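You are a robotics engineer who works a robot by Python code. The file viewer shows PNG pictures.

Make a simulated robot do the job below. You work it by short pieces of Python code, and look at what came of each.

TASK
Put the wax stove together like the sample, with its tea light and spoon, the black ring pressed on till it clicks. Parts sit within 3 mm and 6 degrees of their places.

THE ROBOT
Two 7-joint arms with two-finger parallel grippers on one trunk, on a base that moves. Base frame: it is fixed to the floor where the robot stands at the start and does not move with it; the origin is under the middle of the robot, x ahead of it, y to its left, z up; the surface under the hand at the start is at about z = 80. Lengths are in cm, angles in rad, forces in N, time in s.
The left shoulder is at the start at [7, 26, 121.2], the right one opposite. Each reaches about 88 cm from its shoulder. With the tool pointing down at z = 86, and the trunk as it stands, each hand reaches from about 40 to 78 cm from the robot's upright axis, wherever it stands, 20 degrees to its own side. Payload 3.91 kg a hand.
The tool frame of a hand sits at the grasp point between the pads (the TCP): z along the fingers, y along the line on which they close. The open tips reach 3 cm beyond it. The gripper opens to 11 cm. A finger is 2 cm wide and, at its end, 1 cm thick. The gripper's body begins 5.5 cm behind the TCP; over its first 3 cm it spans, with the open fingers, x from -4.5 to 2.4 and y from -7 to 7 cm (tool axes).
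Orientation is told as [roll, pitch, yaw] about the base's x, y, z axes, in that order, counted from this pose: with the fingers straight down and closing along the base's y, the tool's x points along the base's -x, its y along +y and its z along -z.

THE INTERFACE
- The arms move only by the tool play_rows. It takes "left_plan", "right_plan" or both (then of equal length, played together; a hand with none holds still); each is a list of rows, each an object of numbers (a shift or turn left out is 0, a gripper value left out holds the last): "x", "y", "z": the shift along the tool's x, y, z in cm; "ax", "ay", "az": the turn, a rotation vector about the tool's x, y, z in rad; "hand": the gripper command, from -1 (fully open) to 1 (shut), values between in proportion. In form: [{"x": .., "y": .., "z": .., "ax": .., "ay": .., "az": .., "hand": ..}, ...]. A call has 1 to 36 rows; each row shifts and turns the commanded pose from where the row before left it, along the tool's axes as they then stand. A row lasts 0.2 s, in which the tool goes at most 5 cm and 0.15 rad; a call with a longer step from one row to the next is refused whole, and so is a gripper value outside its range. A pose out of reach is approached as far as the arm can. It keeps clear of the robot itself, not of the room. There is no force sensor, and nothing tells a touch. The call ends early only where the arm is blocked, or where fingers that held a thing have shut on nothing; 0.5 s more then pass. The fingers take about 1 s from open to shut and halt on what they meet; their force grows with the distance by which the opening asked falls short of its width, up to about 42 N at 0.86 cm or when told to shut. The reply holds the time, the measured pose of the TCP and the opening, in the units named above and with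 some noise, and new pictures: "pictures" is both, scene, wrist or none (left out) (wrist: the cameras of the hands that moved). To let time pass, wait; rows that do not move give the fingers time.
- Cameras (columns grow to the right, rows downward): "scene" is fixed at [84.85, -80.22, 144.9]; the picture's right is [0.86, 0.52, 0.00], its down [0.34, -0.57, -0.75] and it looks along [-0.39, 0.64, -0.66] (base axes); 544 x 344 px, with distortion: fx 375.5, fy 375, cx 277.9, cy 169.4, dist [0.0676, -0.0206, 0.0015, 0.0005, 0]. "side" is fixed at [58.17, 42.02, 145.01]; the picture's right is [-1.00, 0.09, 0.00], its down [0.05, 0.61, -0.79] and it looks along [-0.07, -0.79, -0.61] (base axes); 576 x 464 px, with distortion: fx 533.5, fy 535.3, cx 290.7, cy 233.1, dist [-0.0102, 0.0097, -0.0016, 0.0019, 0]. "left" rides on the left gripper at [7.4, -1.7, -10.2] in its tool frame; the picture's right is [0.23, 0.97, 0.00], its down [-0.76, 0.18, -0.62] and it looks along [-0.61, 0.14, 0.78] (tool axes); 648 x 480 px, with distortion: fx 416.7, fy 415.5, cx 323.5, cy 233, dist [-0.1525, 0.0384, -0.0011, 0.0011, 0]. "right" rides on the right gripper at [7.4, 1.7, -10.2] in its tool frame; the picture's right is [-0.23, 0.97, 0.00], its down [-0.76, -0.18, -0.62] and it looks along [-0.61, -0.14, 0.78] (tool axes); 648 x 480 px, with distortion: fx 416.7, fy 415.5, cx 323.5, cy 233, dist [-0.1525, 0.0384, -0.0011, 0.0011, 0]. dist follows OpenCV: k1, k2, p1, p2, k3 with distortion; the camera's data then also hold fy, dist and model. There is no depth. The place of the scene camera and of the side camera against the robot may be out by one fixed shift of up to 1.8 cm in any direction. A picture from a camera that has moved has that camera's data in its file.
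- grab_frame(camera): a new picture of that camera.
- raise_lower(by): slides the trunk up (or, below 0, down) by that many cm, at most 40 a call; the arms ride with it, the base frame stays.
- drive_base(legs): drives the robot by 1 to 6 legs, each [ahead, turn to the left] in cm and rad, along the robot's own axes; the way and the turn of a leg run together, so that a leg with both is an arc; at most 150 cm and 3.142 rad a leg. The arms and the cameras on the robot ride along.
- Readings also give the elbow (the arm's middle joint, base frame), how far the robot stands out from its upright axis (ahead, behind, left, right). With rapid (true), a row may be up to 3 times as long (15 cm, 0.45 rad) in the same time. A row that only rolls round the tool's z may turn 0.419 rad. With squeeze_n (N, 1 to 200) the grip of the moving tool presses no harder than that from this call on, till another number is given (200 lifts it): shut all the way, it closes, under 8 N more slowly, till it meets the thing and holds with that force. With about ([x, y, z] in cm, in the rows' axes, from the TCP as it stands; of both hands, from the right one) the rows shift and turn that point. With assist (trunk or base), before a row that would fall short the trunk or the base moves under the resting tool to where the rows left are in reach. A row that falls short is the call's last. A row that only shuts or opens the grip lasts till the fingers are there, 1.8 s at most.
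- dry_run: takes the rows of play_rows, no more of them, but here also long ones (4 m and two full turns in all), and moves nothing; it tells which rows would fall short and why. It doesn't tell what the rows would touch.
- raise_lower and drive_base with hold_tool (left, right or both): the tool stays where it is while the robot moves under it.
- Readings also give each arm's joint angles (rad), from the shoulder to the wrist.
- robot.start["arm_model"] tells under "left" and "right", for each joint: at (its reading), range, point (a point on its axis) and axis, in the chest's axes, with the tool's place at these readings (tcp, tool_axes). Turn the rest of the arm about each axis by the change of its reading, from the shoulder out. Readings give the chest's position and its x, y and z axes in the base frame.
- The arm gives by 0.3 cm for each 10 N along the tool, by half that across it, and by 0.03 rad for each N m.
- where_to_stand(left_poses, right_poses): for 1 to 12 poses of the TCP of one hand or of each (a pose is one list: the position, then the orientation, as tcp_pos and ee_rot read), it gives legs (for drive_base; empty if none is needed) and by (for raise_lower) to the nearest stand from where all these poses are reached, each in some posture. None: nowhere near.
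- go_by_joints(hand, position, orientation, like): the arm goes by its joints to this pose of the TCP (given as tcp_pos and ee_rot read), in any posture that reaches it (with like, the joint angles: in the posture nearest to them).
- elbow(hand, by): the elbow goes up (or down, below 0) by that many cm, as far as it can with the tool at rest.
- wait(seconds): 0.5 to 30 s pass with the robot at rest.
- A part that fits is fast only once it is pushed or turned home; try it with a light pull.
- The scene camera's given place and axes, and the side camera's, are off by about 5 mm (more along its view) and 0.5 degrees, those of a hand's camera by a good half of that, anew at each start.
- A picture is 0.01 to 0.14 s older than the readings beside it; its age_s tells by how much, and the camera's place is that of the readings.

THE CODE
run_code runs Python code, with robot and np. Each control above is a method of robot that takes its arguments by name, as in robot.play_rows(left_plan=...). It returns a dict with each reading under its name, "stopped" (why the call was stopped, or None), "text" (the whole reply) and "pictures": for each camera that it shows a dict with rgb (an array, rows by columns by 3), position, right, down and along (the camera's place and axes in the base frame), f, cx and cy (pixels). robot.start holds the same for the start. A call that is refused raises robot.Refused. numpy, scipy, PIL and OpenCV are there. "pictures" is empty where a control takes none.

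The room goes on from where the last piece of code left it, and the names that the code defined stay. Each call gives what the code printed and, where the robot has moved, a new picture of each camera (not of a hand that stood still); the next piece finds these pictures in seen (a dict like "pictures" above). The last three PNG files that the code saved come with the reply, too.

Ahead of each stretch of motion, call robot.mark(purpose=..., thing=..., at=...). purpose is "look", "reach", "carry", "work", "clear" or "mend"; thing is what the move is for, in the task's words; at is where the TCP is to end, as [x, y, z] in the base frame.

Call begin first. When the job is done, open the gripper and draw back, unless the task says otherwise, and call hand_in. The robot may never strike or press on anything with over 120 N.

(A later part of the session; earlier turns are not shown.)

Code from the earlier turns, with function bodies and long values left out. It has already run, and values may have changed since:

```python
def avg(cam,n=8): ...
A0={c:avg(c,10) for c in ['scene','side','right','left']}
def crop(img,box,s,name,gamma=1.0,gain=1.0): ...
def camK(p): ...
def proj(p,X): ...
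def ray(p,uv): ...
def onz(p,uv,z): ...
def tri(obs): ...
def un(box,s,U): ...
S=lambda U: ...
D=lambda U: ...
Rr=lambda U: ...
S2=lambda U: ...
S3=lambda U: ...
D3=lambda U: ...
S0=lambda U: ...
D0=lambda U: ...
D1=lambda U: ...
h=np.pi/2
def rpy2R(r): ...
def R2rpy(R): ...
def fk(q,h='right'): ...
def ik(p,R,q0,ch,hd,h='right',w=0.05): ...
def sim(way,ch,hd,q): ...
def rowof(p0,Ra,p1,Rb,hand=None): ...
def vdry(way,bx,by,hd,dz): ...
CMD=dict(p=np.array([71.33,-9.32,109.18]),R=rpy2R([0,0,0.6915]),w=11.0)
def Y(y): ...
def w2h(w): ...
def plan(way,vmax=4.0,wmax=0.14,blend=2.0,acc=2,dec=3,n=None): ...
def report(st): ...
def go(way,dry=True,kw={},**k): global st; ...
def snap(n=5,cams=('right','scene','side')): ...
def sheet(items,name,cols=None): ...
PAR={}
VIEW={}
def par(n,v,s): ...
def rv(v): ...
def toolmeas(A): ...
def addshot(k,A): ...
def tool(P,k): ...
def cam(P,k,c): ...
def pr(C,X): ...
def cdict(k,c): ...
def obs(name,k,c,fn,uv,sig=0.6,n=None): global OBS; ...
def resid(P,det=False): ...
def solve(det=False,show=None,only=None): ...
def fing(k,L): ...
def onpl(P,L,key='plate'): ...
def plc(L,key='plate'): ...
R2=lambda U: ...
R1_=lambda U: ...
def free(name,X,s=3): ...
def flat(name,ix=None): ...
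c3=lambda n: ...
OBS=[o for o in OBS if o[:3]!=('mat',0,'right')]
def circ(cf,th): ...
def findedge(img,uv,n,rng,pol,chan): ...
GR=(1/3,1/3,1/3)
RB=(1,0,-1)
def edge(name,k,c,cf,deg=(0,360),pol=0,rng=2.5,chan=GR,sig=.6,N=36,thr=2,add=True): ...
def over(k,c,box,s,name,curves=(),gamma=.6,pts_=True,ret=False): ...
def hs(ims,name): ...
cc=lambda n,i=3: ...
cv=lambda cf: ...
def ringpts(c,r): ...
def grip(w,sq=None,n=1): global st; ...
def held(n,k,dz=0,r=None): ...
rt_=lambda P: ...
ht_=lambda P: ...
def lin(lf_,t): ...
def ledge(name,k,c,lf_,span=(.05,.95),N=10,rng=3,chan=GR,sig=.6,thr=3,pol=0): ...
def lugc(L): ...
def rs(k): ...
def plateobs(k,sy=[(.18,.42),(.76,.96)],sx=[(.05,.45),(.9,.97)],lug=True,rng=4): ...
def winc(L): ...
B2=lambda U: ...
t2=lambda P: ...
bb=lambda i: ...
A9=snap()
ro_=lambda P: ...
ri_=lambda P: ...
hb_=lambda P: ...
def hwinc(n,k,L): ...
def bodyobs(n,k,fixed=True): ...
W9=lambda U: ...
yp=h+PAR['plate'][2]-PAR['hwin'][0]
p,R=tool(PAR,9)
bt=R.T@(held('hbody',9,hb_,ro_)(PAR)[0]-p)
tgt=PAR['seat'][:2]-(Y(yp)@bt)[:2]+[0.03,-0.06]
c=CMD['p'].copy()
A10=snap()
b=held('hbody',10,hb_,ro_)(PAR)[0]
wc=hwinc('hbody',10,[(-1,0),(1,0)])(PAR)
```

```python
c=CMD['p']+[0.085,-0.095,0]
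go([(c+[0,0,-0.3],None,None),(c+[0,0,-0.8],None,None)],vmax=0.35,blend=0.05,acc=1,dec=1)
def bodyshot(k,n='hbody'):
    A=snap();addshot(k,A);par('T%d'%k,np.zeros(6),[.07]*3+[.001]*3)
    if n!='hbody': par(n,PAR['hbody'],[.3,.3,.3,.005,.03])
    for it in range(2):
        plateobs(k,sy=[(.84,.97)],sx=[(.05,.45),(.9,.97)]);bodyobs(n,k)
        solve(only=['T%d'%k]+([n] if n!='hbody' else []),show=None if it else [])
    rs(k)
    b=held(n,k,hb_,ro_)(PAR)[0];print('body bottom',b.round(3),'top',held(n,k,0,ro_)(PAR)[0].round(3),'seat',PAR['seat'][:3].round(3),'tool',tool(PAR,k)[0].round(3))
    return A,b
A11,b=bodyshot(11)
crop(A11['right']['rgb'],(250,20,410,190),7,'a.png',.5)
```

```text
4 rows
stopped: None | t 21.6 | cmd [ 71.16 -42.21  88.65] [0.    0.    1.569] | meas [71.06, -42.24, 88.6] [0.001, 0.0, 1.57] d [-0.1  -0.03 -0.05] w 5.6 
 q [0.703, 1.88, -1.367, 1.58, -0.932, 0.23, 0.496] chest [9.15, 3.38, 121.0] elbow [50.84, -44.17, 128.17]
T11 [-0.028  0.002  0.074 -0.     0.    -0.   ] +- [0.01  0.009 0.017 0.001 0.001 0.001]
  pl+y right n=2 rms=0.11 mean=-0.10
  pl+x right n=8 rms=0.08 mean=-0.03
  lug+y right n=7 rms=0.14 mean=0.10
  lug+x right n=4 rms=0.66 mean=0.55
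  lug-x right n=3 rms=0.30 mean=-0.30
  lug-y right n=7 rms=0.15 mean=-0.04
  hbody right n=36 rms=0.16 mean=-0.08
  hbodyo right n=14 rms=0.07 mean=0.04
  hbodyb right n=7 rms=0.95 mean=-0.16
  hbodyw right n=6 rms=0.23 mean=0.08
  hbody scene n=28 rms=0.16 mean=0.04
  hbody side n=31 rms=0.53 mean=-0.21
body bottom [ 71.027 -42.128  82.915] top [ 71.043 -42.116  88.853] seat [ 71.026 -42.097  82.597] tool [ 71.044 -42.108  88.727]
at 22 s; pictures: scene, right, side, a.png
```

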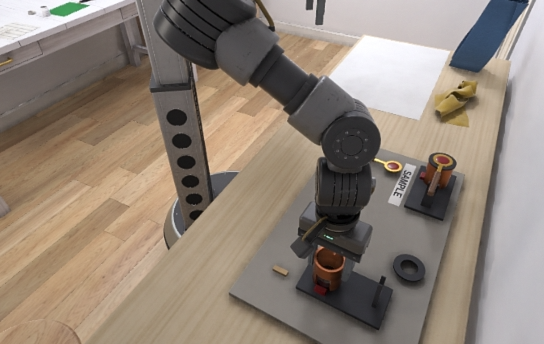

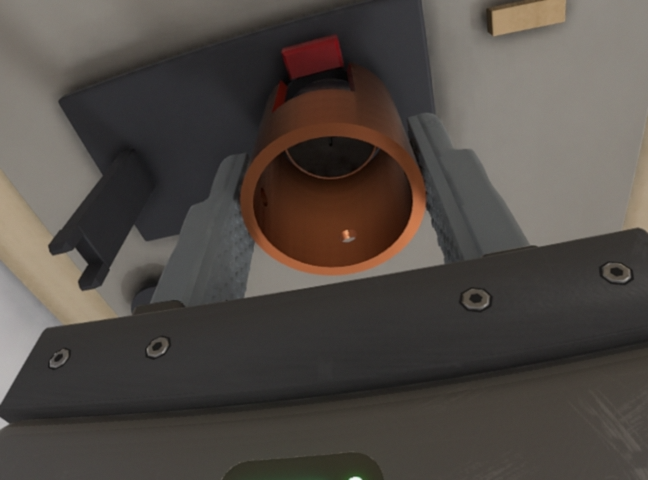

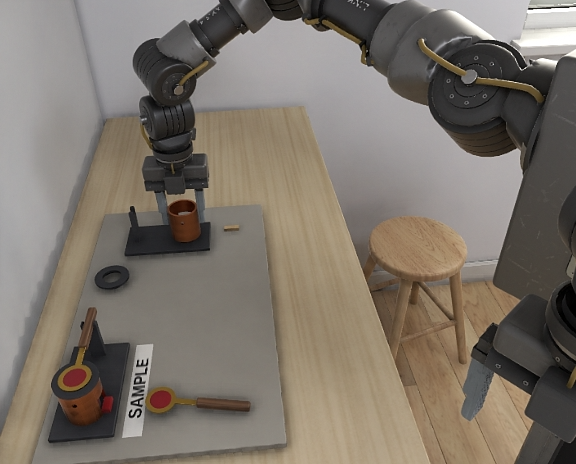

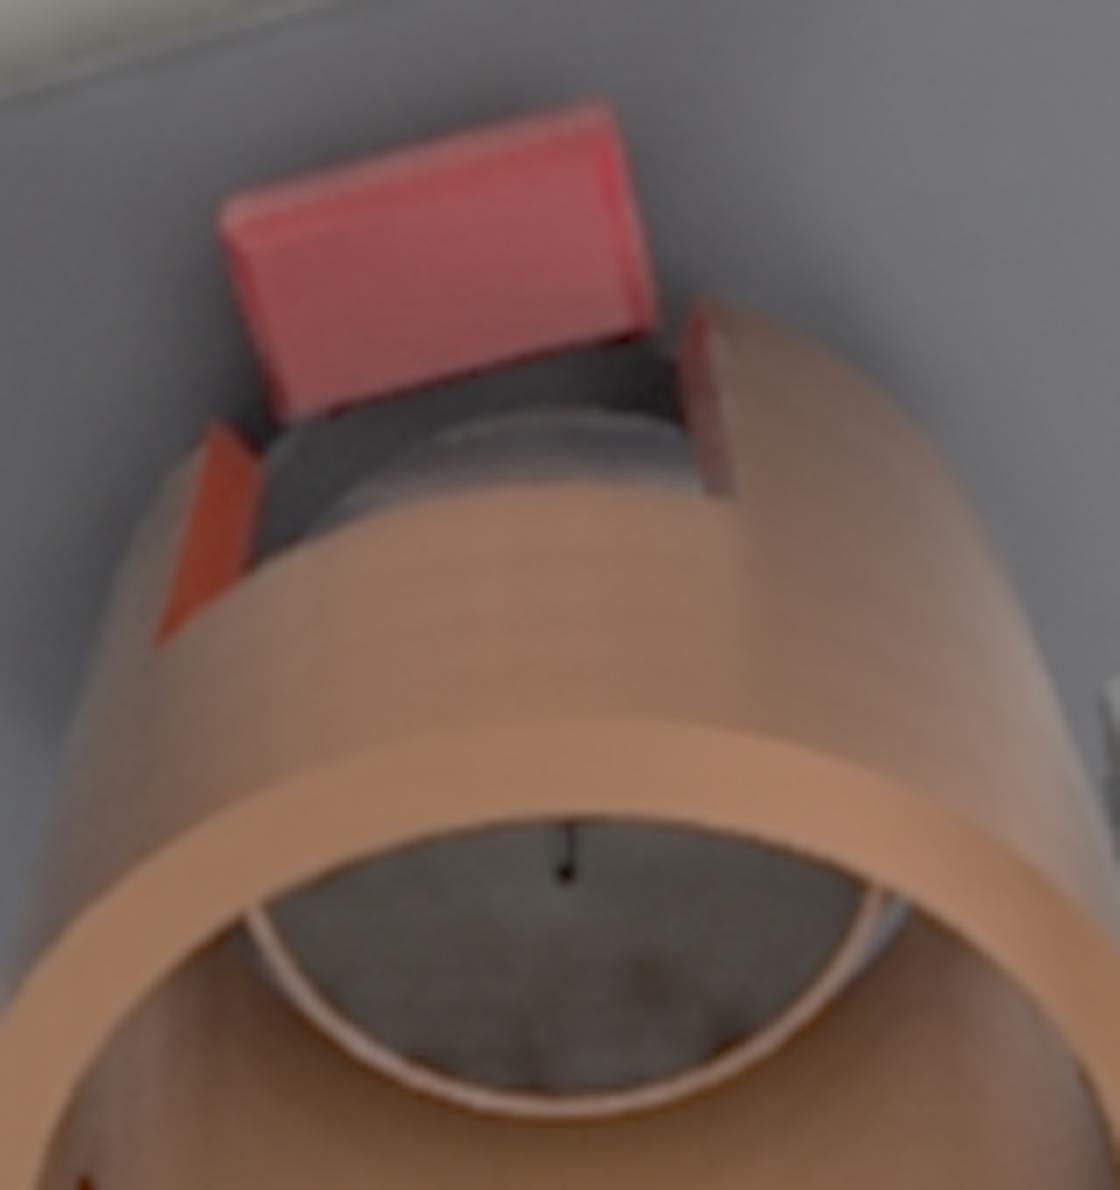

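```python
OBS=[o for o in OBS if o[:2]!=('hbodyb',11)]
c=CMD['p']+[0,0.035,0]
go([(c+[0,0,-0.2],None,None),(c+[0,0,-0.88],None,None)],vmax=0.3,blend=0.05,acc=1,dec=1)
def bodyobs(n,k,fixed=True):
    edge('hbody',k,'right',held(n,k,0,ri_),pol=1,chan=(1,0,0),thr=5,rng=5)
    edge('hbodyo',k,'right',held(n,k,0,ro_),pol=-1,chan=RB,deg=(30,170),thr=5,rng=5)
    edge('hbodyw',k,'right',held(n,k,lambda P:hb_(P)+P['win'][2],ro_),pol=-1,chan=RB,deg=(258,295),thr=2,rng=3,N=60)
    edge('hbody',k,'scene',held(n,k,0,ri_),pol=1,chan=(1,0,0),thr=8,rng=1.6);edge('hbody',k,'side',held(n,k,0,ri_),pol=1,chan=(1,0,0),thr=8,rng=1.6)
A12,b=bodyshot(12,'hbody12')
crop(A12['right']['rgb'],(250,20,410,190),7,'a.png',.5)
sheet([(A12['scene']['rgb'],(300,240,355,300),12,.6),(A12['side']['rgb'],(160,195,210,250),12,.6)],'b.png')
```

```text
4 rows
stopped: None | t 22.7 | cmd [ 71.16 -42.18  87.77] [0.    0.    1.569] | meas [70.99, -42.09, 88.03] [-0.001, 0.0, 1.57] d [-0.17  0.09  0.26] w 5.6 
 q [0.702, 1.869, -1.381, 1.571, -0.915, 0.227, 0.497] chest [9.23, 3.29, 120.97] elbow [51.03, -43.81, 127.53]
T12 [ 0.022  0.093  0.008  0.     0.    -0.   ] +- [0.01  0.009 0.018 0.001 0.001 0.001]
hbody12 [ 0.014  0.001 -0.135  0.     0.001] +- [0.008 0.005 0.012 0.003 0.003]
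  pl+y right n=2 rms=0.08 mean=-0.06
  pl+x right n=8 rms=0.04 mean=0.04
  lug+y right n=7 rms=0.16 mean=0.12
  lug+x right n=4 rms=0.51 mean=0.26
  lug-x right n=3 rms=0.28 mean=-0.18
  lug-y right n=7 rms=0.11 mean=-0.07
  hbody right n=36 rms=0.13 mean=-0.04
  hbodyo right n=14 rms=0.11 mean=0.07
  hbodyw right n=6 rms=0.19 mean=0.10
  hbody scene n=27 rms=0.18 mean=0.09
  hbody side n=31 rms=0.42 mean=-0.15
body bottom [ 71.062 -42.079  82.279] top [ 71.066 -42.067  88.218] seat [ 71.026 -42.097  82.597] tool [ 71.067 -42.053  88.083]
at 23 s; pictures: scene, right, side, a.png, b.png
```

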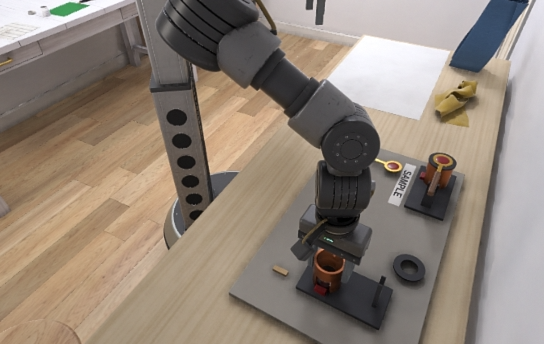

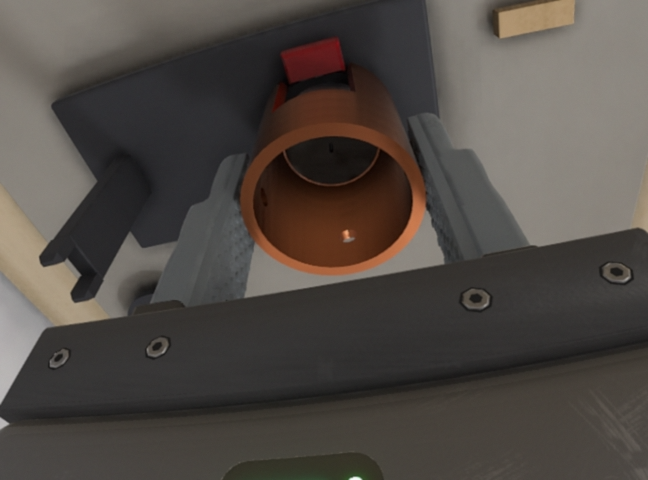

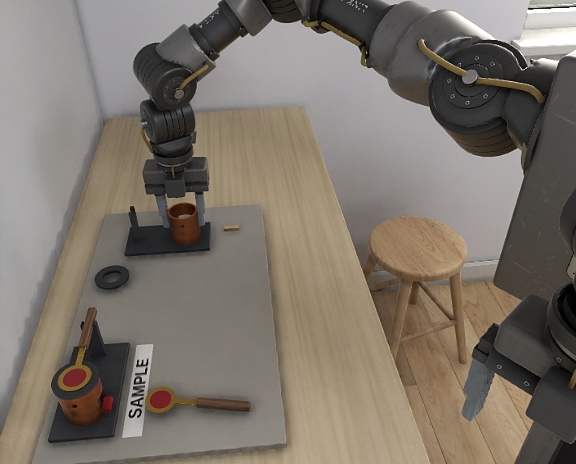

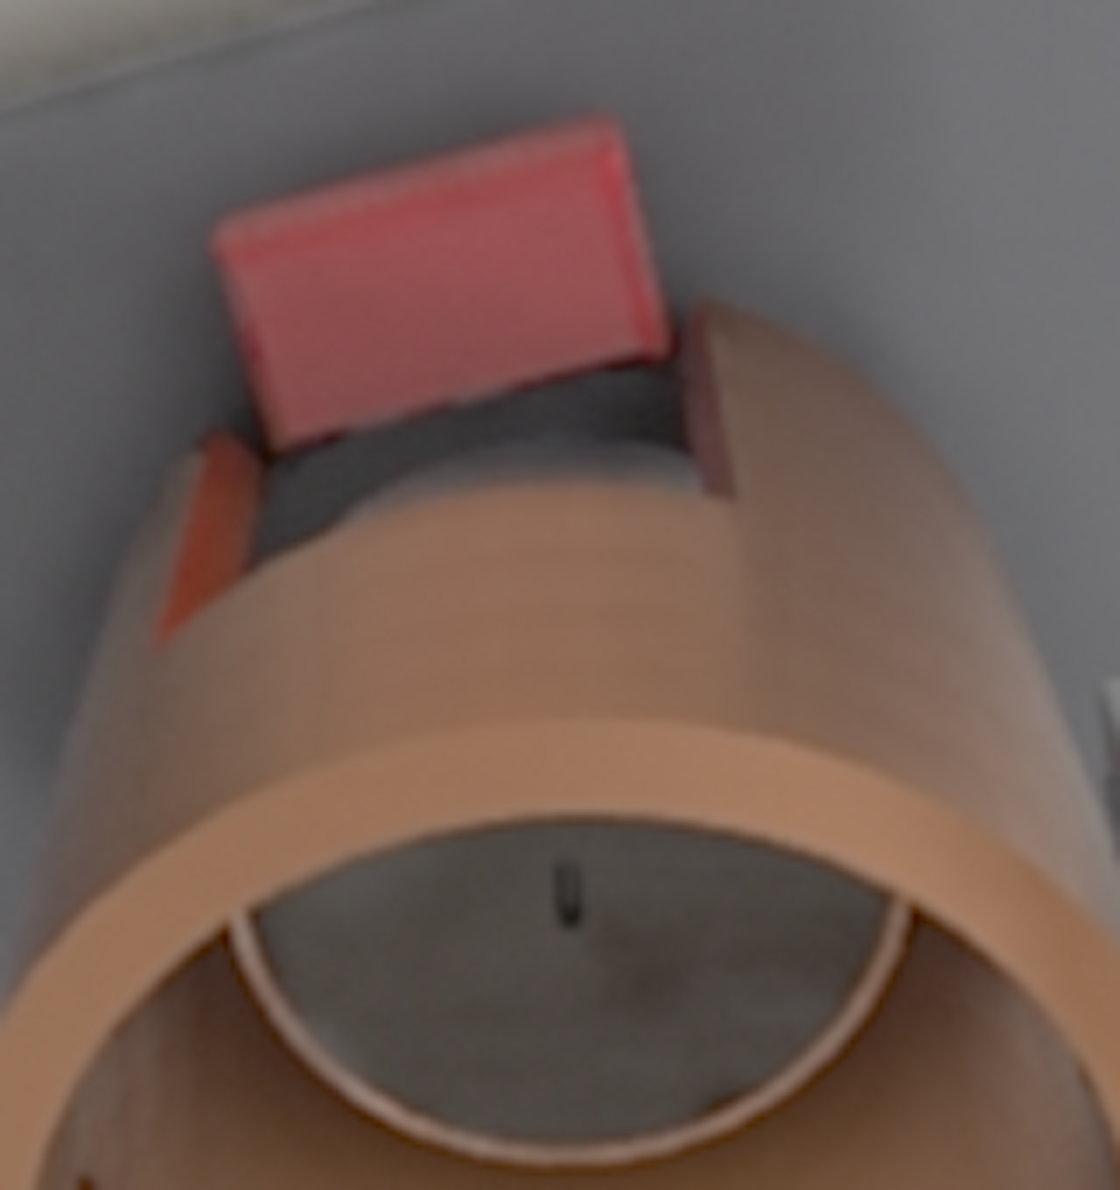

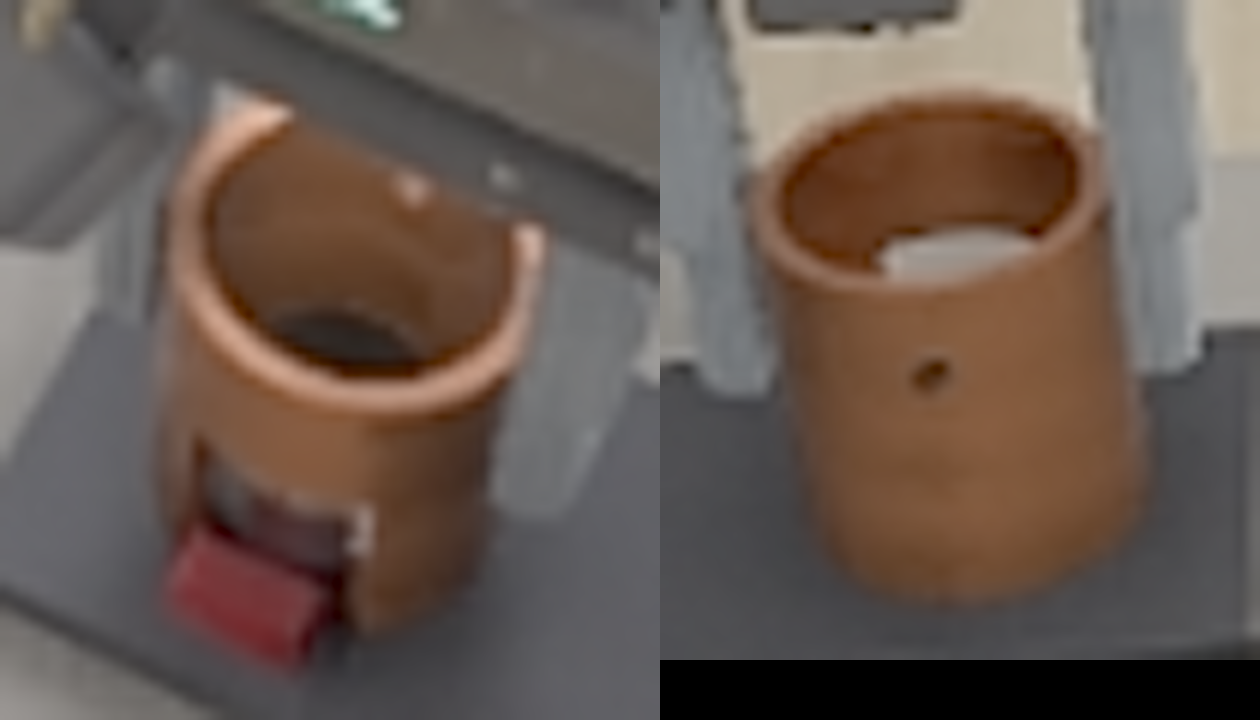

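```python
par('ring',[83.6,-31.47,81.95,2.82,1.55],1);par('sring',[82.1,-4.2,88.5],1);par('flange',0.3,.3)
sr=lambda P:(P['sring'],P['ring'][3]);rb=lambda i:(lambda P:(P['ring'][:3]-[0,0,P['flange'][0]],P['ring'][i]))
def far(k,c,X,w=70):
    d=np.array(X[:2])-cam(PAR,k,c)[3][:2];a=np.degrees(np.arctan2(d[1],d[0]));return (a-w,a+w)
def near(k,c,X,w=70):
    a=far(k,c,X,w);return (a[0]+180,a[1]+180)
for it in range(2):
    for k,c in [(0,'scene'),(0,'side'),(1,'right'),(8,'right'),(9,'right')]:
        edge('ring',k,c,cc('ring',3),pol=1,deg=far(k,c,PAR['ring'],80),thr=5,rng=3.5)
        edge('ringi',k,c,cc('ring',4),pol=-1,deg=near(k,c,PAR['ring'],60),thr=5,rng=3.5)
    for k in (8,9):
        edge('ringn',k,'right',cc('ring',3),pol=-1,deg=near(k,'right',PAR['ring'],55),thr=2,rng=3)
        edge('ringif',k,'right',cc('ring',4),pol=1,deg=far(k,'right',PAR['ring'],55),thr=2,rng=3)
        edge('ringb',k,'right',rb(4),pol=1,deg=far(k,'right',PAR['ring'],35),thr=2,rng=2.5)
    edge('sring',0,'scene',sr,pol=1,deg=[(10,55),(140,185)],thr=5,rng=2);edge('sring',1,'right',sr,pol=1,deg=(-50,90),thr=5,rng=3)
    edge('sring',0,'side',sr,pol=1,deg=(-25,20),thr=5,rng=3)
    solve(show=['mount','zm','pdim','body','ring','flange','sring','sbowl','T8','T9','T12'] if it else [])
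for o in OBS:
    if 'ring' in o[0]:
        e=((pr(cam(PAR,o[1],o[2]),o[3](PAR))-o[4])*o[6]).sum(1);print(o[:3],len(e),e.mean().round(2),e.std().round(2))
hs([over(9,'right',(0,125,110,260),6,'',[cv(cc('ring')),cv(cc('ring',4)),cv(rb(3))],.45,True,True),over(0,'side',(45,355,115,430),10,'',[cv(sr)],.6,True,True)],'a.png')
hs([crop(A0['side']['rgb'],(90,258,135,298),14,'_t.bmp',.4),crop(A0['scene']['rgb'],(386,248,431,292),14,'_t.bmp',.4)],'b.png')
```

```text
no edge ringi 1 right
no edge ring 8 right
no edge ring 9 right
no edge ring 8 right
no edge ring 9 right
mount [-0.201 -0.279 -0.111  0.001  0.004 -0.006] +- [0.037 0.023 0.053 0.001 0.001 0.001]
zm [81.269] +- [0.058]
pdim [15.785  8.331  0.859] +- [0.035 0.027 0.027]
body [ 69.495 -33.191  87.216   2.794   2.398] +- [0.025 0.037 0.054 0.007 0.005]
ring [ 83.549 -31.569  82.071   2.842   1.427] +- [0.038 0.045 0.061 0.01  0.007]
flange [0.03] +- [0.013]
sring [82.076 -4.279 88.743] +- [0.065 0.064 0.088]
sbowl [82.047 -4.278 88.803  1.44   1.85 ] +- [0.051 0.055 0.061 0.008 2.   ]
T8 [ 0.027 -0.019 -0.014  0.001 -0.002  0.   ] +- [0.024 0.027 0.027 0.001 0.001 0.001]
T9 [ 0.041  0.08  -0.073  0.    -0.001  0.   ] +- [0.027 0.028 0.028 0.001 0.001 0.001]
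T12 [ 0.031  0.073  0.011 -0.     0.    -0.   ] +- [0.023 0.023 0.027 0.001 0.001 0.001]
('ring', 0, 'scene') 16 -0.92 0.12
('ringi', 0, 'scene') 9 -0.2 0.39
('ring', 0, 'side') 16 -0.58 0.15
('ringi', 0, 'side') 12 -0.76 0.15
('ring', 1, 'right') 16 0.08 0.56
('ringi', 1, 'right') 10 0.92 0.42
('ringi', 8, 'right') 8 -0.44 0.33
('ringi', 9, 'right') 8 -0.17 0.84
('ringn', 8, 'right') 11 0.31 0.53
('ringif', 8, 'right') 11 0.21 0.41
('ringb', 8, 'right') 7 -0.03 0.18
('ringn', 9, 'right') 11 0.26 0.55
('ringif', 9, 'right') 11 0.23 0.43
('ringb', 9, 'right') 7 0.01 0.17
('sring', 0, 'scene') 10 -0.13 0.26
('sring', 1, 'right') 14 -0.03 0.23
('sring', 0, 'side') 5 -0.11 0.27
at 23 s; pictures: a.png, b.png
```

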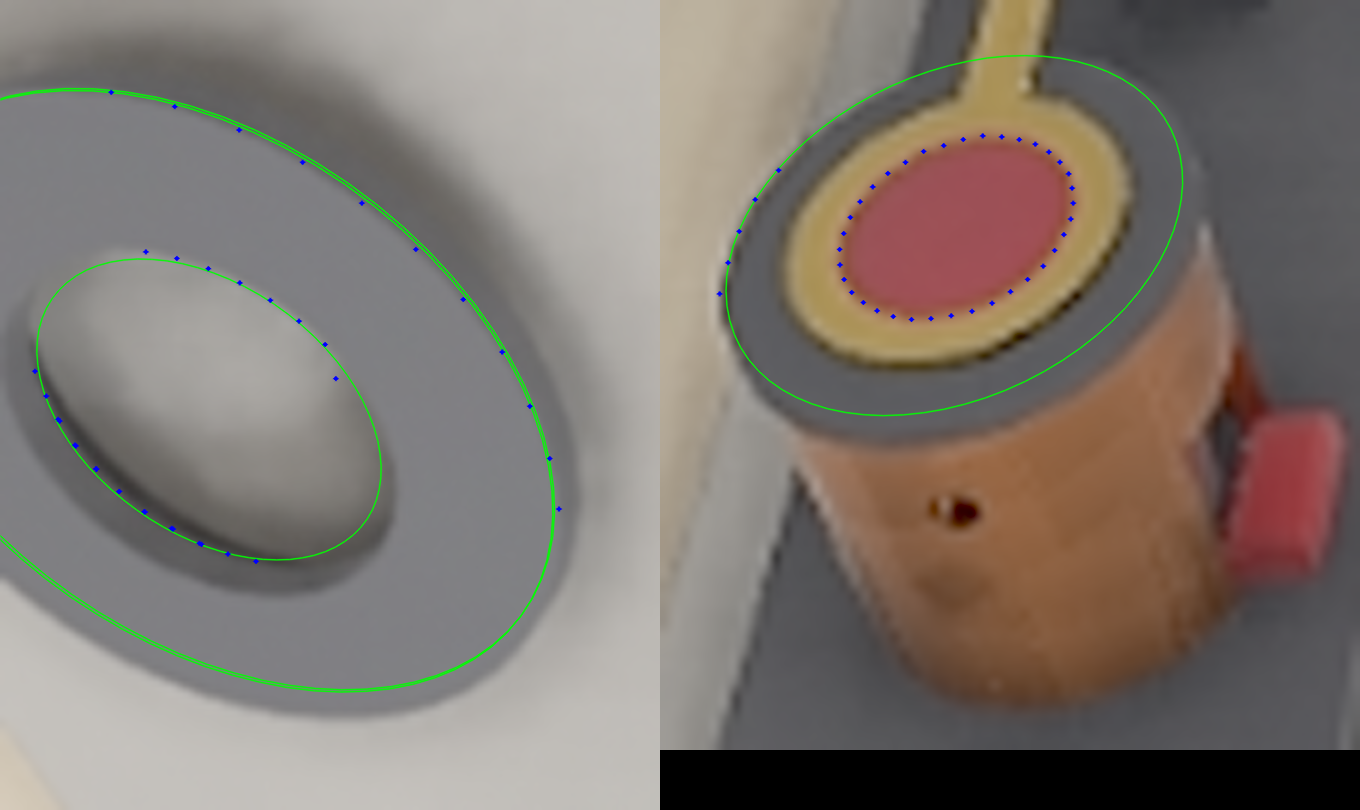

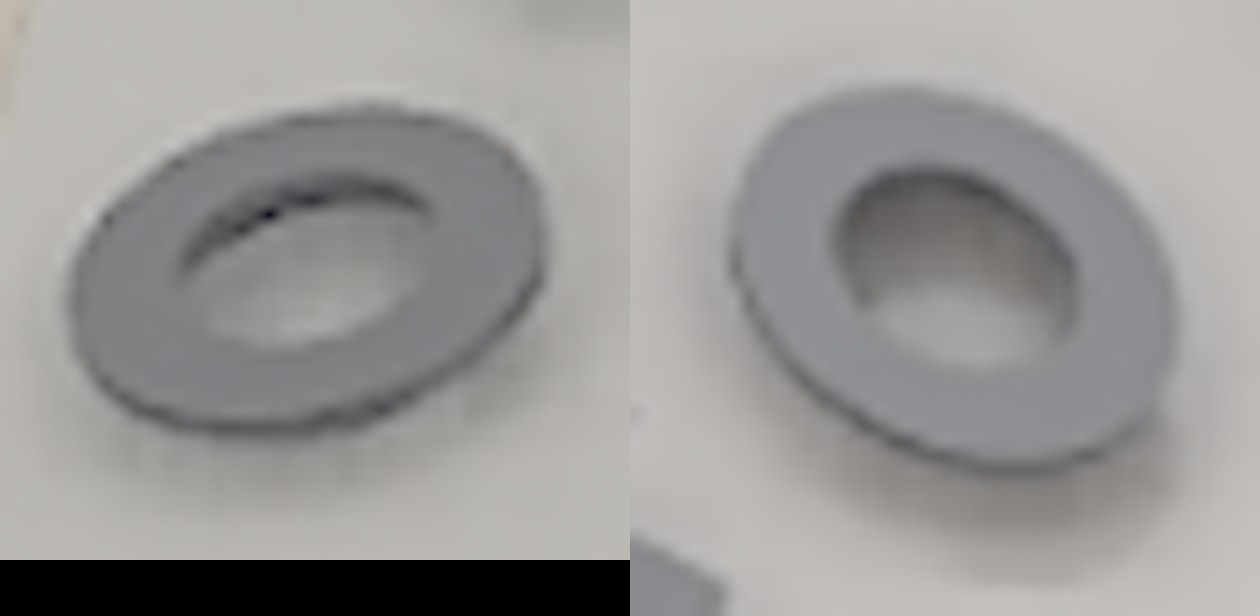

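```python
OBS=[o for o in OBS if 'ring' not in o[0]]
solve(show=[])
par('ring',[83.62,-31.47,82.15,3.0,1.55],1);par('sring',[82.1,-4.2,88.6],1);par('flange',0.4,.3)
for it in range(3):
    for k,c in [(0,'scene'),(0,'side'),(1,'right'),(8,'right'),(9,'right')]:
        edge('ring',k,c,cc('ring',3),pol=1,deg=far(k,c,PAR['ring'],80),thr=5,rng=4.5)
        edge('ringi',k,c,cc('ring',4),pol=-1,deg=near(k,c,PAR['ring'],60),thr=5,rng=4.5)
    if it:
      for k in (8,9):
        edge('ringn',k,'right',cc('ring',3),pol=-1,deg=near(k,'right',PAR['ring'],55),thr=2,rng=3)
        edge('ringif',k,'right',cc('ring',4),pol=1,deg=far(k,'right',PAR['ring'],55),thr=2,rng=2)
        edge('ringb',k,'right',rb(4),pol=1,deg=far(k,'right',PAR['ring'],35),thr=2,rng=2.5)
    edge('sring',0,'scene',sr,pol=1,deg=[(10,55),(140,185)],thr=5,rng=2);edge('sring',1,'right',sr,pol=1,deg=(-50,90),thr=5,rng=3)
    edge('sring',0,'side',sr,pol=1,deg=(-25,20),thr=5,rng=3)
    if it:
        srb=lambda P:(P['sring']-[0,0,P['flange'][0]],P['ring'][3])
        edge('sringb',0,'side',srb,pol=1,chan=RB,deg=(70,170),thr=4,rng=3);edge('sringb',1,'right',srb,pol=1,chan=RB,deg=(160,250),thr=3,rng=3)
    solve(show=['mount','zm','pdim','body','ring','flange','sring','sbowl','T8','T9','T12'] if it==2 else [],only=['ring','sring'] if it==0 else None)
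for o in OBS:
    if 'ring' in o[0]:
        e=((pr(cam(PAR,o[1],o[2]),o[3](PAR))-o[4])*o[6]).sum(1);print(o[:3],len(e),e.mean().round(2),e.std().round(2))
hs([over(9,'right',(0,125,110,260),6,'',[cv(cc('ring')),cv(cc('ring',4)),cv(rb(3)),ringpts([*PAR['ring'][:2],PAR['zm'][0]],2.0)],.45,True,True),over(0,'side',(45,355,115,430),10,'',[cv(sr)],.6,True,True)],'a.png')
print('body top',held('hbody12',12,0,ro_)(PAR)[0])
```

```text
no edge ringif 9 right
mount [-0.237 -0.299 -0.101  0.002  0.003 -0.006] +- [0.037 0.022 0.053 0.001 0.001 0.001]
zm [81.262] +- [0.057]
pdim [15.761  8.323  0.861] +- [0.035 0.027 0.027]
body [ 69.49  -33.196  87.196   2.781   2.387] +- [0.025 0.037 0.054 0.007 0.005]
ring [ 83.503 -31.54   82.187   2.952   1.614] +- [0.037 0.045 0.061 0.007 0.007]
flange [0.396] +- [0.012]
sring [82.065 -4.317 88.612] +- [0.055 0.057 0.068]
sbowl [82.059 -4.314 88.829  1.439  1.85 ] +- [0.051 0.055 0.061 0.008 2.   ]
T8 [ 0.02  -0.015 -0.063  0.001 -0.    -0.   ] +- [0.024 0.027 0.027 0.001 0.001 0.001]
T9 [ 0.038  0.082 -0.121 -0.     0.     0.   ] +- [0.027 0.028 0.028 0.001 0.001 0.001]
T12 [ 0.025  0.076  0.001  0.     0.    -0.   ] +- [0.023 0.023 0.027 0.001 0.001 0.001]
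('ring', 0, 'scene') 16 -0.14 0.12
('ringi', 0, 'scene') 8 0.07 0.1
('ring', 0, 'side') 16 0.06 0.16
('ringi', 0, 'side') 12 -0.17 0.12
('ring', 1, 'right') 16 0.76 0.34
('ringi', 1, 'right') 10 3.36 0.5
('ring', 8, 'right') 8 -0.12 0.1
('ringi', 8, 'right') 8 -0.23 0.09
('ring', 9, 'right') 8 -0.12 0.1
('ringi', 9, 'right') 8 -0.16 0.11
('ringn', 8, 'right') 12 -0.13 0.12
('ringif', 8, 'right') 9 -0.24 0.08
('ringb', 8, 'right') 7 -0.01 0.07
('ringn', 9, 'right') 12 -0.12 0.08
('ringif', 9, 'right') 9 -0.19 0.04
('ringb', 9, 'right') 7 -0.0 0.06
('sring', 0, 'scene') 10 -0.04 0.08
('sring', 1, 'right') 14 0.01 0.08
('sring', 0, 'side') 5 -0.11 0.09
('sringb', 0, 'side') 10 0.0 0.05
('sringb', 1, 'right') 9 -0.04 0.12
body top [ 71.06665639 -42.10284736  88.23222101]
at 23 s; pictures: a.png
```

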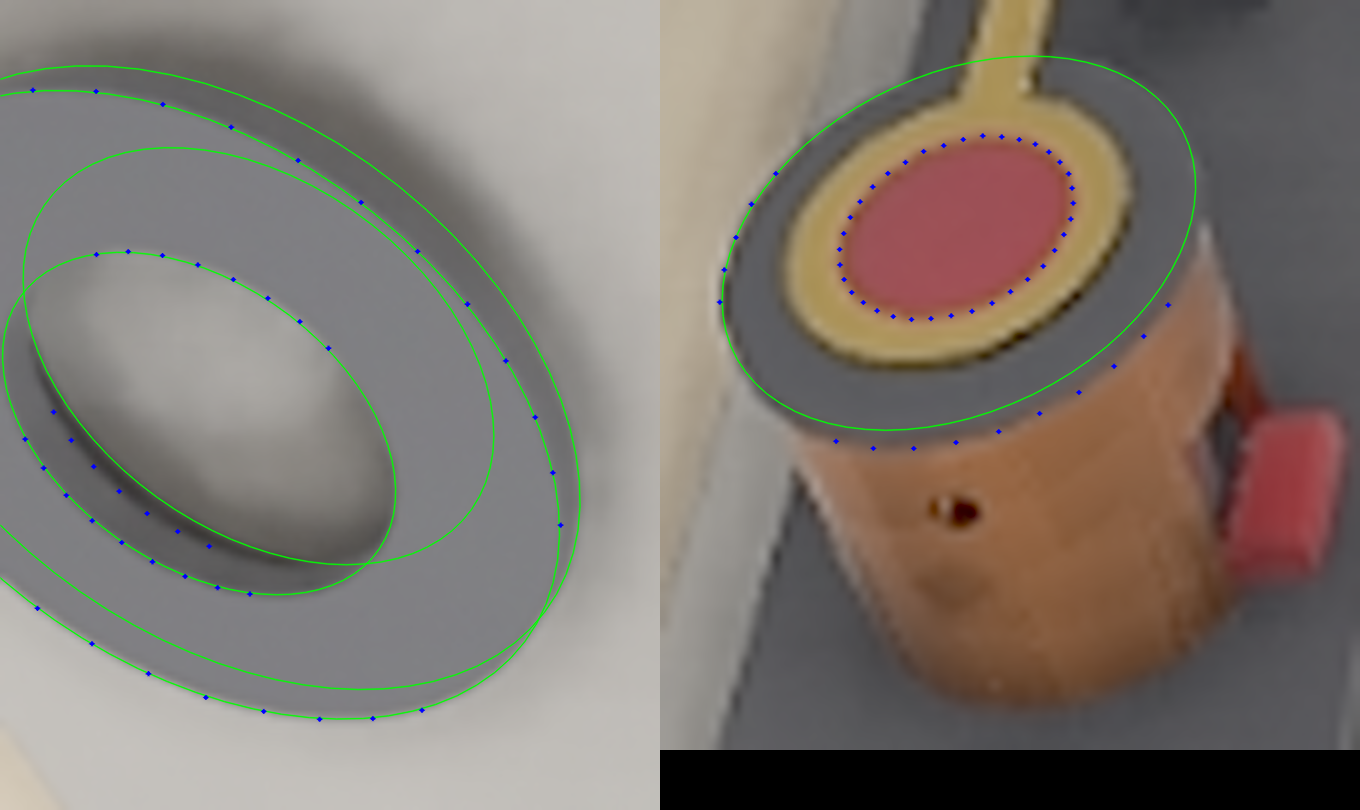

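```python
OBS=[o for o in OBS if o[:2]!=('ringi',1)]
solve(show=['mount','zm','ring','sring','seat'])
PAR_bt=held('hbody12',12,0,ro_)(PAR)[0];print(PAR_bt)
g=PAR['ring'][:2]+[0.12,-0.05]
c=CMD['p'].copy()
way=[([c[0],c[1],93.6],None,7.6),([g[0],g[1],93.0],Y(h),7.8),([g[0],g[1],84.68],None,7.8)]
w0=CMD['w'];CMD['w']=7.4;rows,_=plan(way,vmax=3.6,blend=[2.2,4],dec=4);CMD['w']=w0
r=robot.dry_run(right_plan=rows);print(r['text'])
if 'every row' in r['text']:
    robot.mark(purpose='clear',thing='copper stove body',at=[float(c[0]),float(c[1]),93.0])
    grip(7.4)
    robot.mark(purpose='reach',thing='black ring',at=[float(g[0]),float(g[1]),84.6])
    go(way,vmax=3.6,blend=[2.2,4],dec=4)
    A13=snap();addshot(13,A13);par('T13',np.zeros(6),[.07]*3+[.001]*3)
    over(13,'right',(130,20,530,320),3,'a.png',[cv(cc('ring')),cv(cc('ring',4))],gamma=.5)
```

```text
mount [-0.242 -0.305 -0.101  0.001  0.003 -0.005] +- [0.037 0.022 0.053 0.001 0.001 0.001]
zm [81.237] +- [0.058]
ring [ 83.541 -31.476  82.15    2.966   1.632] +- [0.037 0.045 0.061 0.008 0.007]
sring [82.11  -4.32  88.607] +- [0.055 0.057 0.068]
seat [ 71.03  -42.107  82.589   1.956   2.354] +- [0.024 0.038 0.06  0.008 0.016]
[ 71.07195628 -42.07551284  88.214757  ]
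every row is in reach
stopped: None | t 23.7 | cmd [ 71.16 -42.18  87.77] [0.    0.    1.569] | meas [71.07, -42.06, 87.76] [0.001, 0.0, 1.57] d [-0.09  0.12 -0.01] w 7.38 
 q [0.702, 1.866, -1.386, 1.569, -0.909, 0.225, 0.499] chest [9.28, 3.28, 121.0] elbow [51.2, -43.84, 127.4]
11 rows
stopped: None | t 27.6 | cmd [ 83.66 -31.53  84.68] [0.    0.    1.571] | meas [83.49, -31.51, 84.61] [0.001, 0.0, 1.57] d [-0.17  0.02 -0.07] w 7.65 
 q [-1.049, 1.843, 0.274, 1.218, -0.85, 0.379, 0.665] chest [9.31, 3.29, 121.03] elbow [62.76, -33.37, 123.92]
at 28 s; pictures: scene, right, side, a.png
```

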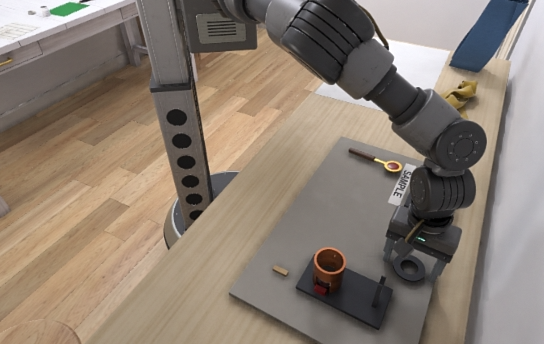

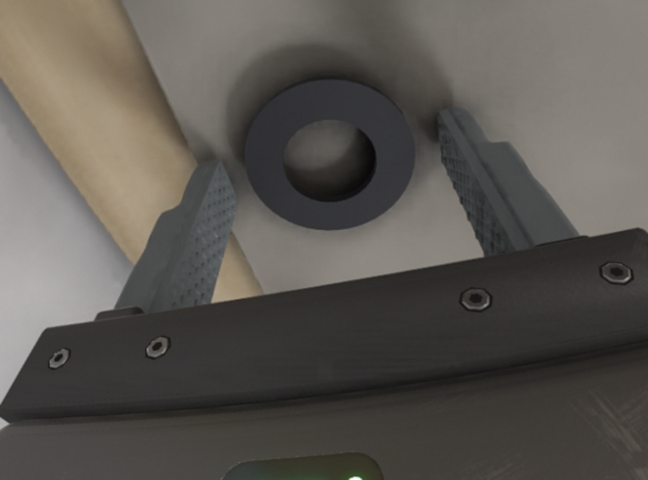

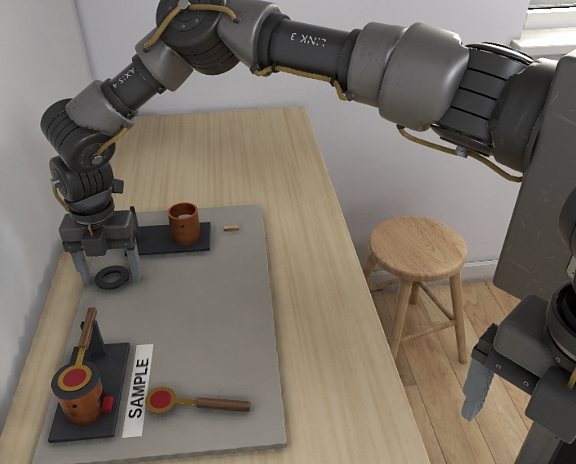

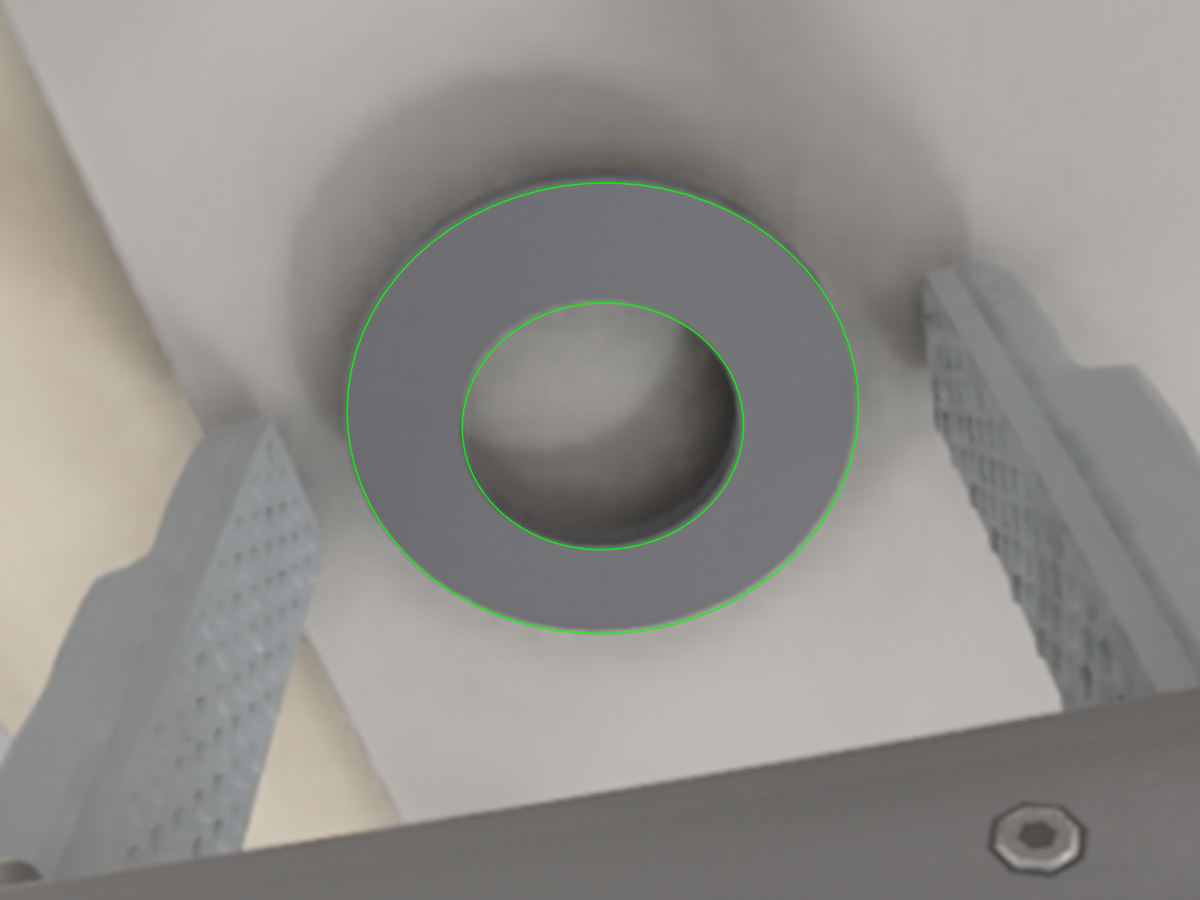

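```python
par('body2',[71.07,-42.08,88.2],1);b2=lambda i,dz=0:(lambda P:(P['body2']+[0,0,dz],P['body'][i]))
for it in range(2):
    edge('ring',13,'right',cc('ring',3),pol=1,deg=(0,170),thr=5,rng=3);edge('ringi',13,'right',cc('ring',4),pol=-1,deg=(240,340),thr=5,rng=3)
    edge('ringn',13,'right',cc('ring',3),pol=-1,deg=(210,310),thr=1.5,rng=2.5);edge('ringif',13,'right',cc('ring',4),pol=1,deg=(50,140),thr=1.5,rng=2.5)
    for c in('scene','side'): edge('body2',13,c,b2(4),pol=1,chan=(1,0,0),thr=8,rng=1.6,deg=(0,360) if c=='scene' else (150,410))
    solve(show=['mount','zm','ring','body2','T13'] if it else [])
rs(13)
p,R=tool(PAR,13);v=R.T@(PAR['ring'][:3]-p);print(p.round(2),R2rpy(R).round(4),'ring in tool',v.round(3))
if abs(v[0])<.25 and 2.2<v[2]<2.58:
    grip(0,30)
    A14=snap();addshot(14,A14);par('T14',np.zeros(6),[.07]*3+[.001]*3)
    over(14,'right',(200,50,460,260),5,'a.png',[cv(cc('ring')),cv(cc('ring',4))],gamma=.5)
```

```text
mount [-0.243 -0.303 -0.1    0.001  0.003 -0.005] +- [0.036 0.021 0.053 0.001 0.001 0.001]
zm [81.236] +- [0.057]
ring [ 83.547 -31.482  82.146   2.968   1.631] +- [0.034 0.043 0.059 0.007 0.005]
body2 [ 71.101 -42.094  88.236] +- [0.031 0.045 0.06 ]
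T13 [-0.023  0.036  0.01   0.    -0.    -0.   ] +- [0.032 0.032 0.035 0.001 0.001 0.001]
  ring right n=17 rms=0.11 mean=-0.02
  ringi right n=9 rms=0.16 mean=0.03
  ringn right n=10 rms=0.14 mean=-0.00
  ringif right n=9 rms=0.11 mean=0.03
  body2 scene n=36 rms=0.11 mean=0.07
  body2 side n=26 rms=0.34 mean=-0.07
[ 83.52 -31.34  84.6 ] [ 0.0014 -0.      1.569 ] ring in tool [ 0.139 -0.032  2.452]
stopped: None | t 29.2 | cmd [ 83.66 -31.53  84.68] [0.    0.    1.571] | meas [83.44, -31.55, 84.64] [0.001, -0.002, 1.57] d [-0.22 -0.02 -0.04] w 5.71 
 q [-1.047, 1.841, 0.274, 1.216, -0.85, 0.382, 0.663] chest [9.26, 3.29, 121.03] elbow [62.64, -33.3, 124.06]
at 29 s; pictures: scene, right, side, a.png
```

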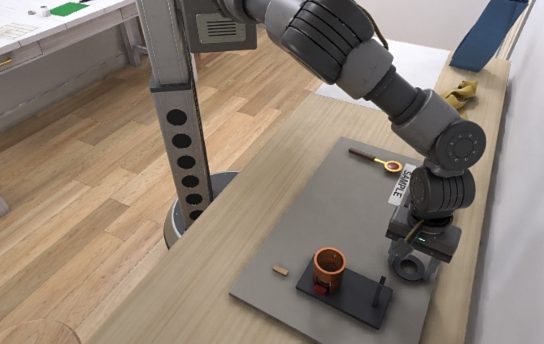

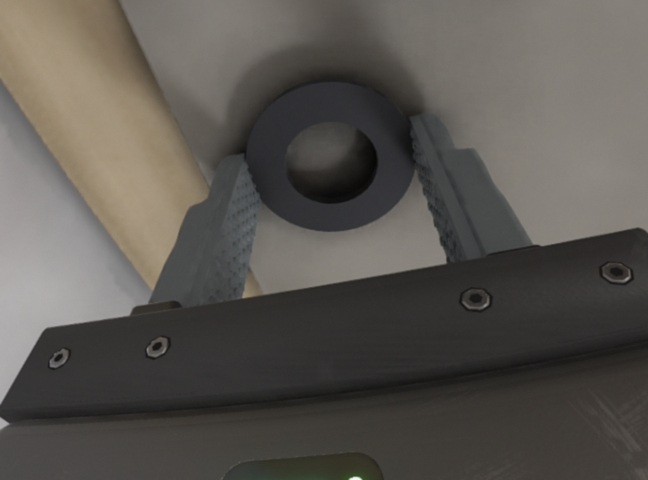

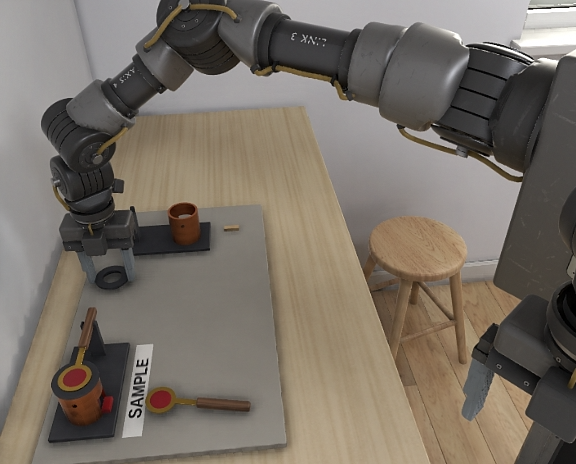

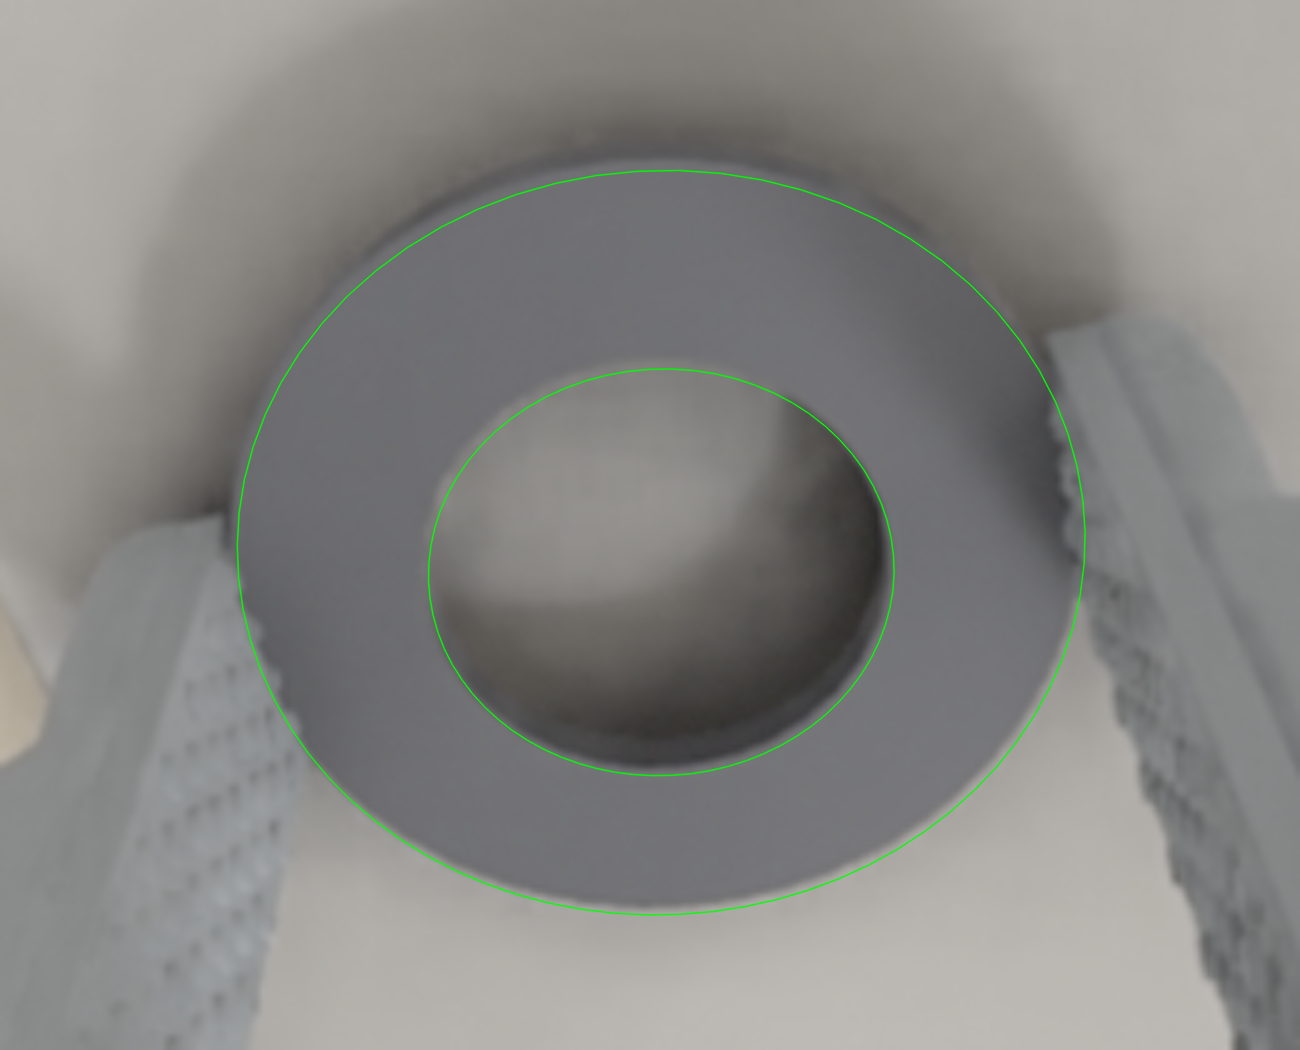

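```python
par('hring',[0.05,0,2.5,0,0],[.3,.3,.1,.003,.03])
rro=lambda P:P['ring'][3];rri=lambda P:P['ring'][4]
def ringobs(n,k,fixed=True,chan=GR):
    edge('hring',k,'right',held(n,k,0,rro),pol=1,deg=(30,160),thr=3,rng=3);edge('hringi',k,'right',held(n,k,0,rri),pol=-1,chan=chan,deg=(240,340),thr=2,rng=3)
    edge('hringn',k,'right',held(n,k,0,rro),pol=-1,deg=(230,310),thr=1.5,rng=2.);edge('hringif',k,'right',held(n,k,0,rri),pol=1,deg=(50,140),thr=1.5,rng=2.5)
for it in range(2):
    ringobs('hring',14);solve(only=['hring'],show=None if it else [])
rs(14)
tgt=np.array([71.08,-42.09])-(Y(h)@PAR['hring'][:3])[:2]+[0.08,-0.07];print(tgt)
robot.mark(purpose='carry',thing='black ring',at=[float(tgt[0]),float(tgt[1]),91.2])
c=CMD['p'].copy()
go([([c[0],c[1],94.3],None,None),([tgt[0],tgt[1],94.3],None,None),([tgt[0],tgt[1],92.3],None,None)],vmax=3.2,blend=[4,2.5],dec=4)
A15=snap();addshot(15,A15);par('T15',np.zeros(6),[.07]*3+[.001]*3)
over(15,'right',(130,0,530,300),3,'a.png',[cv(held('hring',15,0,rro)),cv(b2(4))],gamma=.5)
sheet([(A15['scene']['rgb'],(300,235,365,300),10,.6),(A15['side']['rgb'],(155,185,215,250),10,.6)],'b.png')
```

```text
hring [ 0.057 -0.003  2.455 -0.     0.003] +- [0.025 0.009 0.05  0.003 0.009]
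  hring right n=13 rms=0.10 mean=0.02
  hringi right n=10 rms=0.17 mean=-0.03
  hringn right n=8 rms=0.10 mean=0.00
  hringif right n=9 rms=0.11 mean=-0.06
[ 71.15727364 -42.10306753]
11 rows
stopped: None | t 32.3 | cmd [ 71.16 -42.1   92.3 ] [0.    0.    1.571] | meas [70.96, -42.11, 92.38] [0.001, 0.0, 1.57] d [-0.2  -0.01  0.08] w 5.71 
 q [0.489, 1.962, -1.206, 1.627, -0.874, 0.309, 0.546] chest [9.07, 3.21, 121.23] elbow [50.9, -43.04, 132.01]
at 32 s; pictures: scene, right, side, a.png, b.png
```

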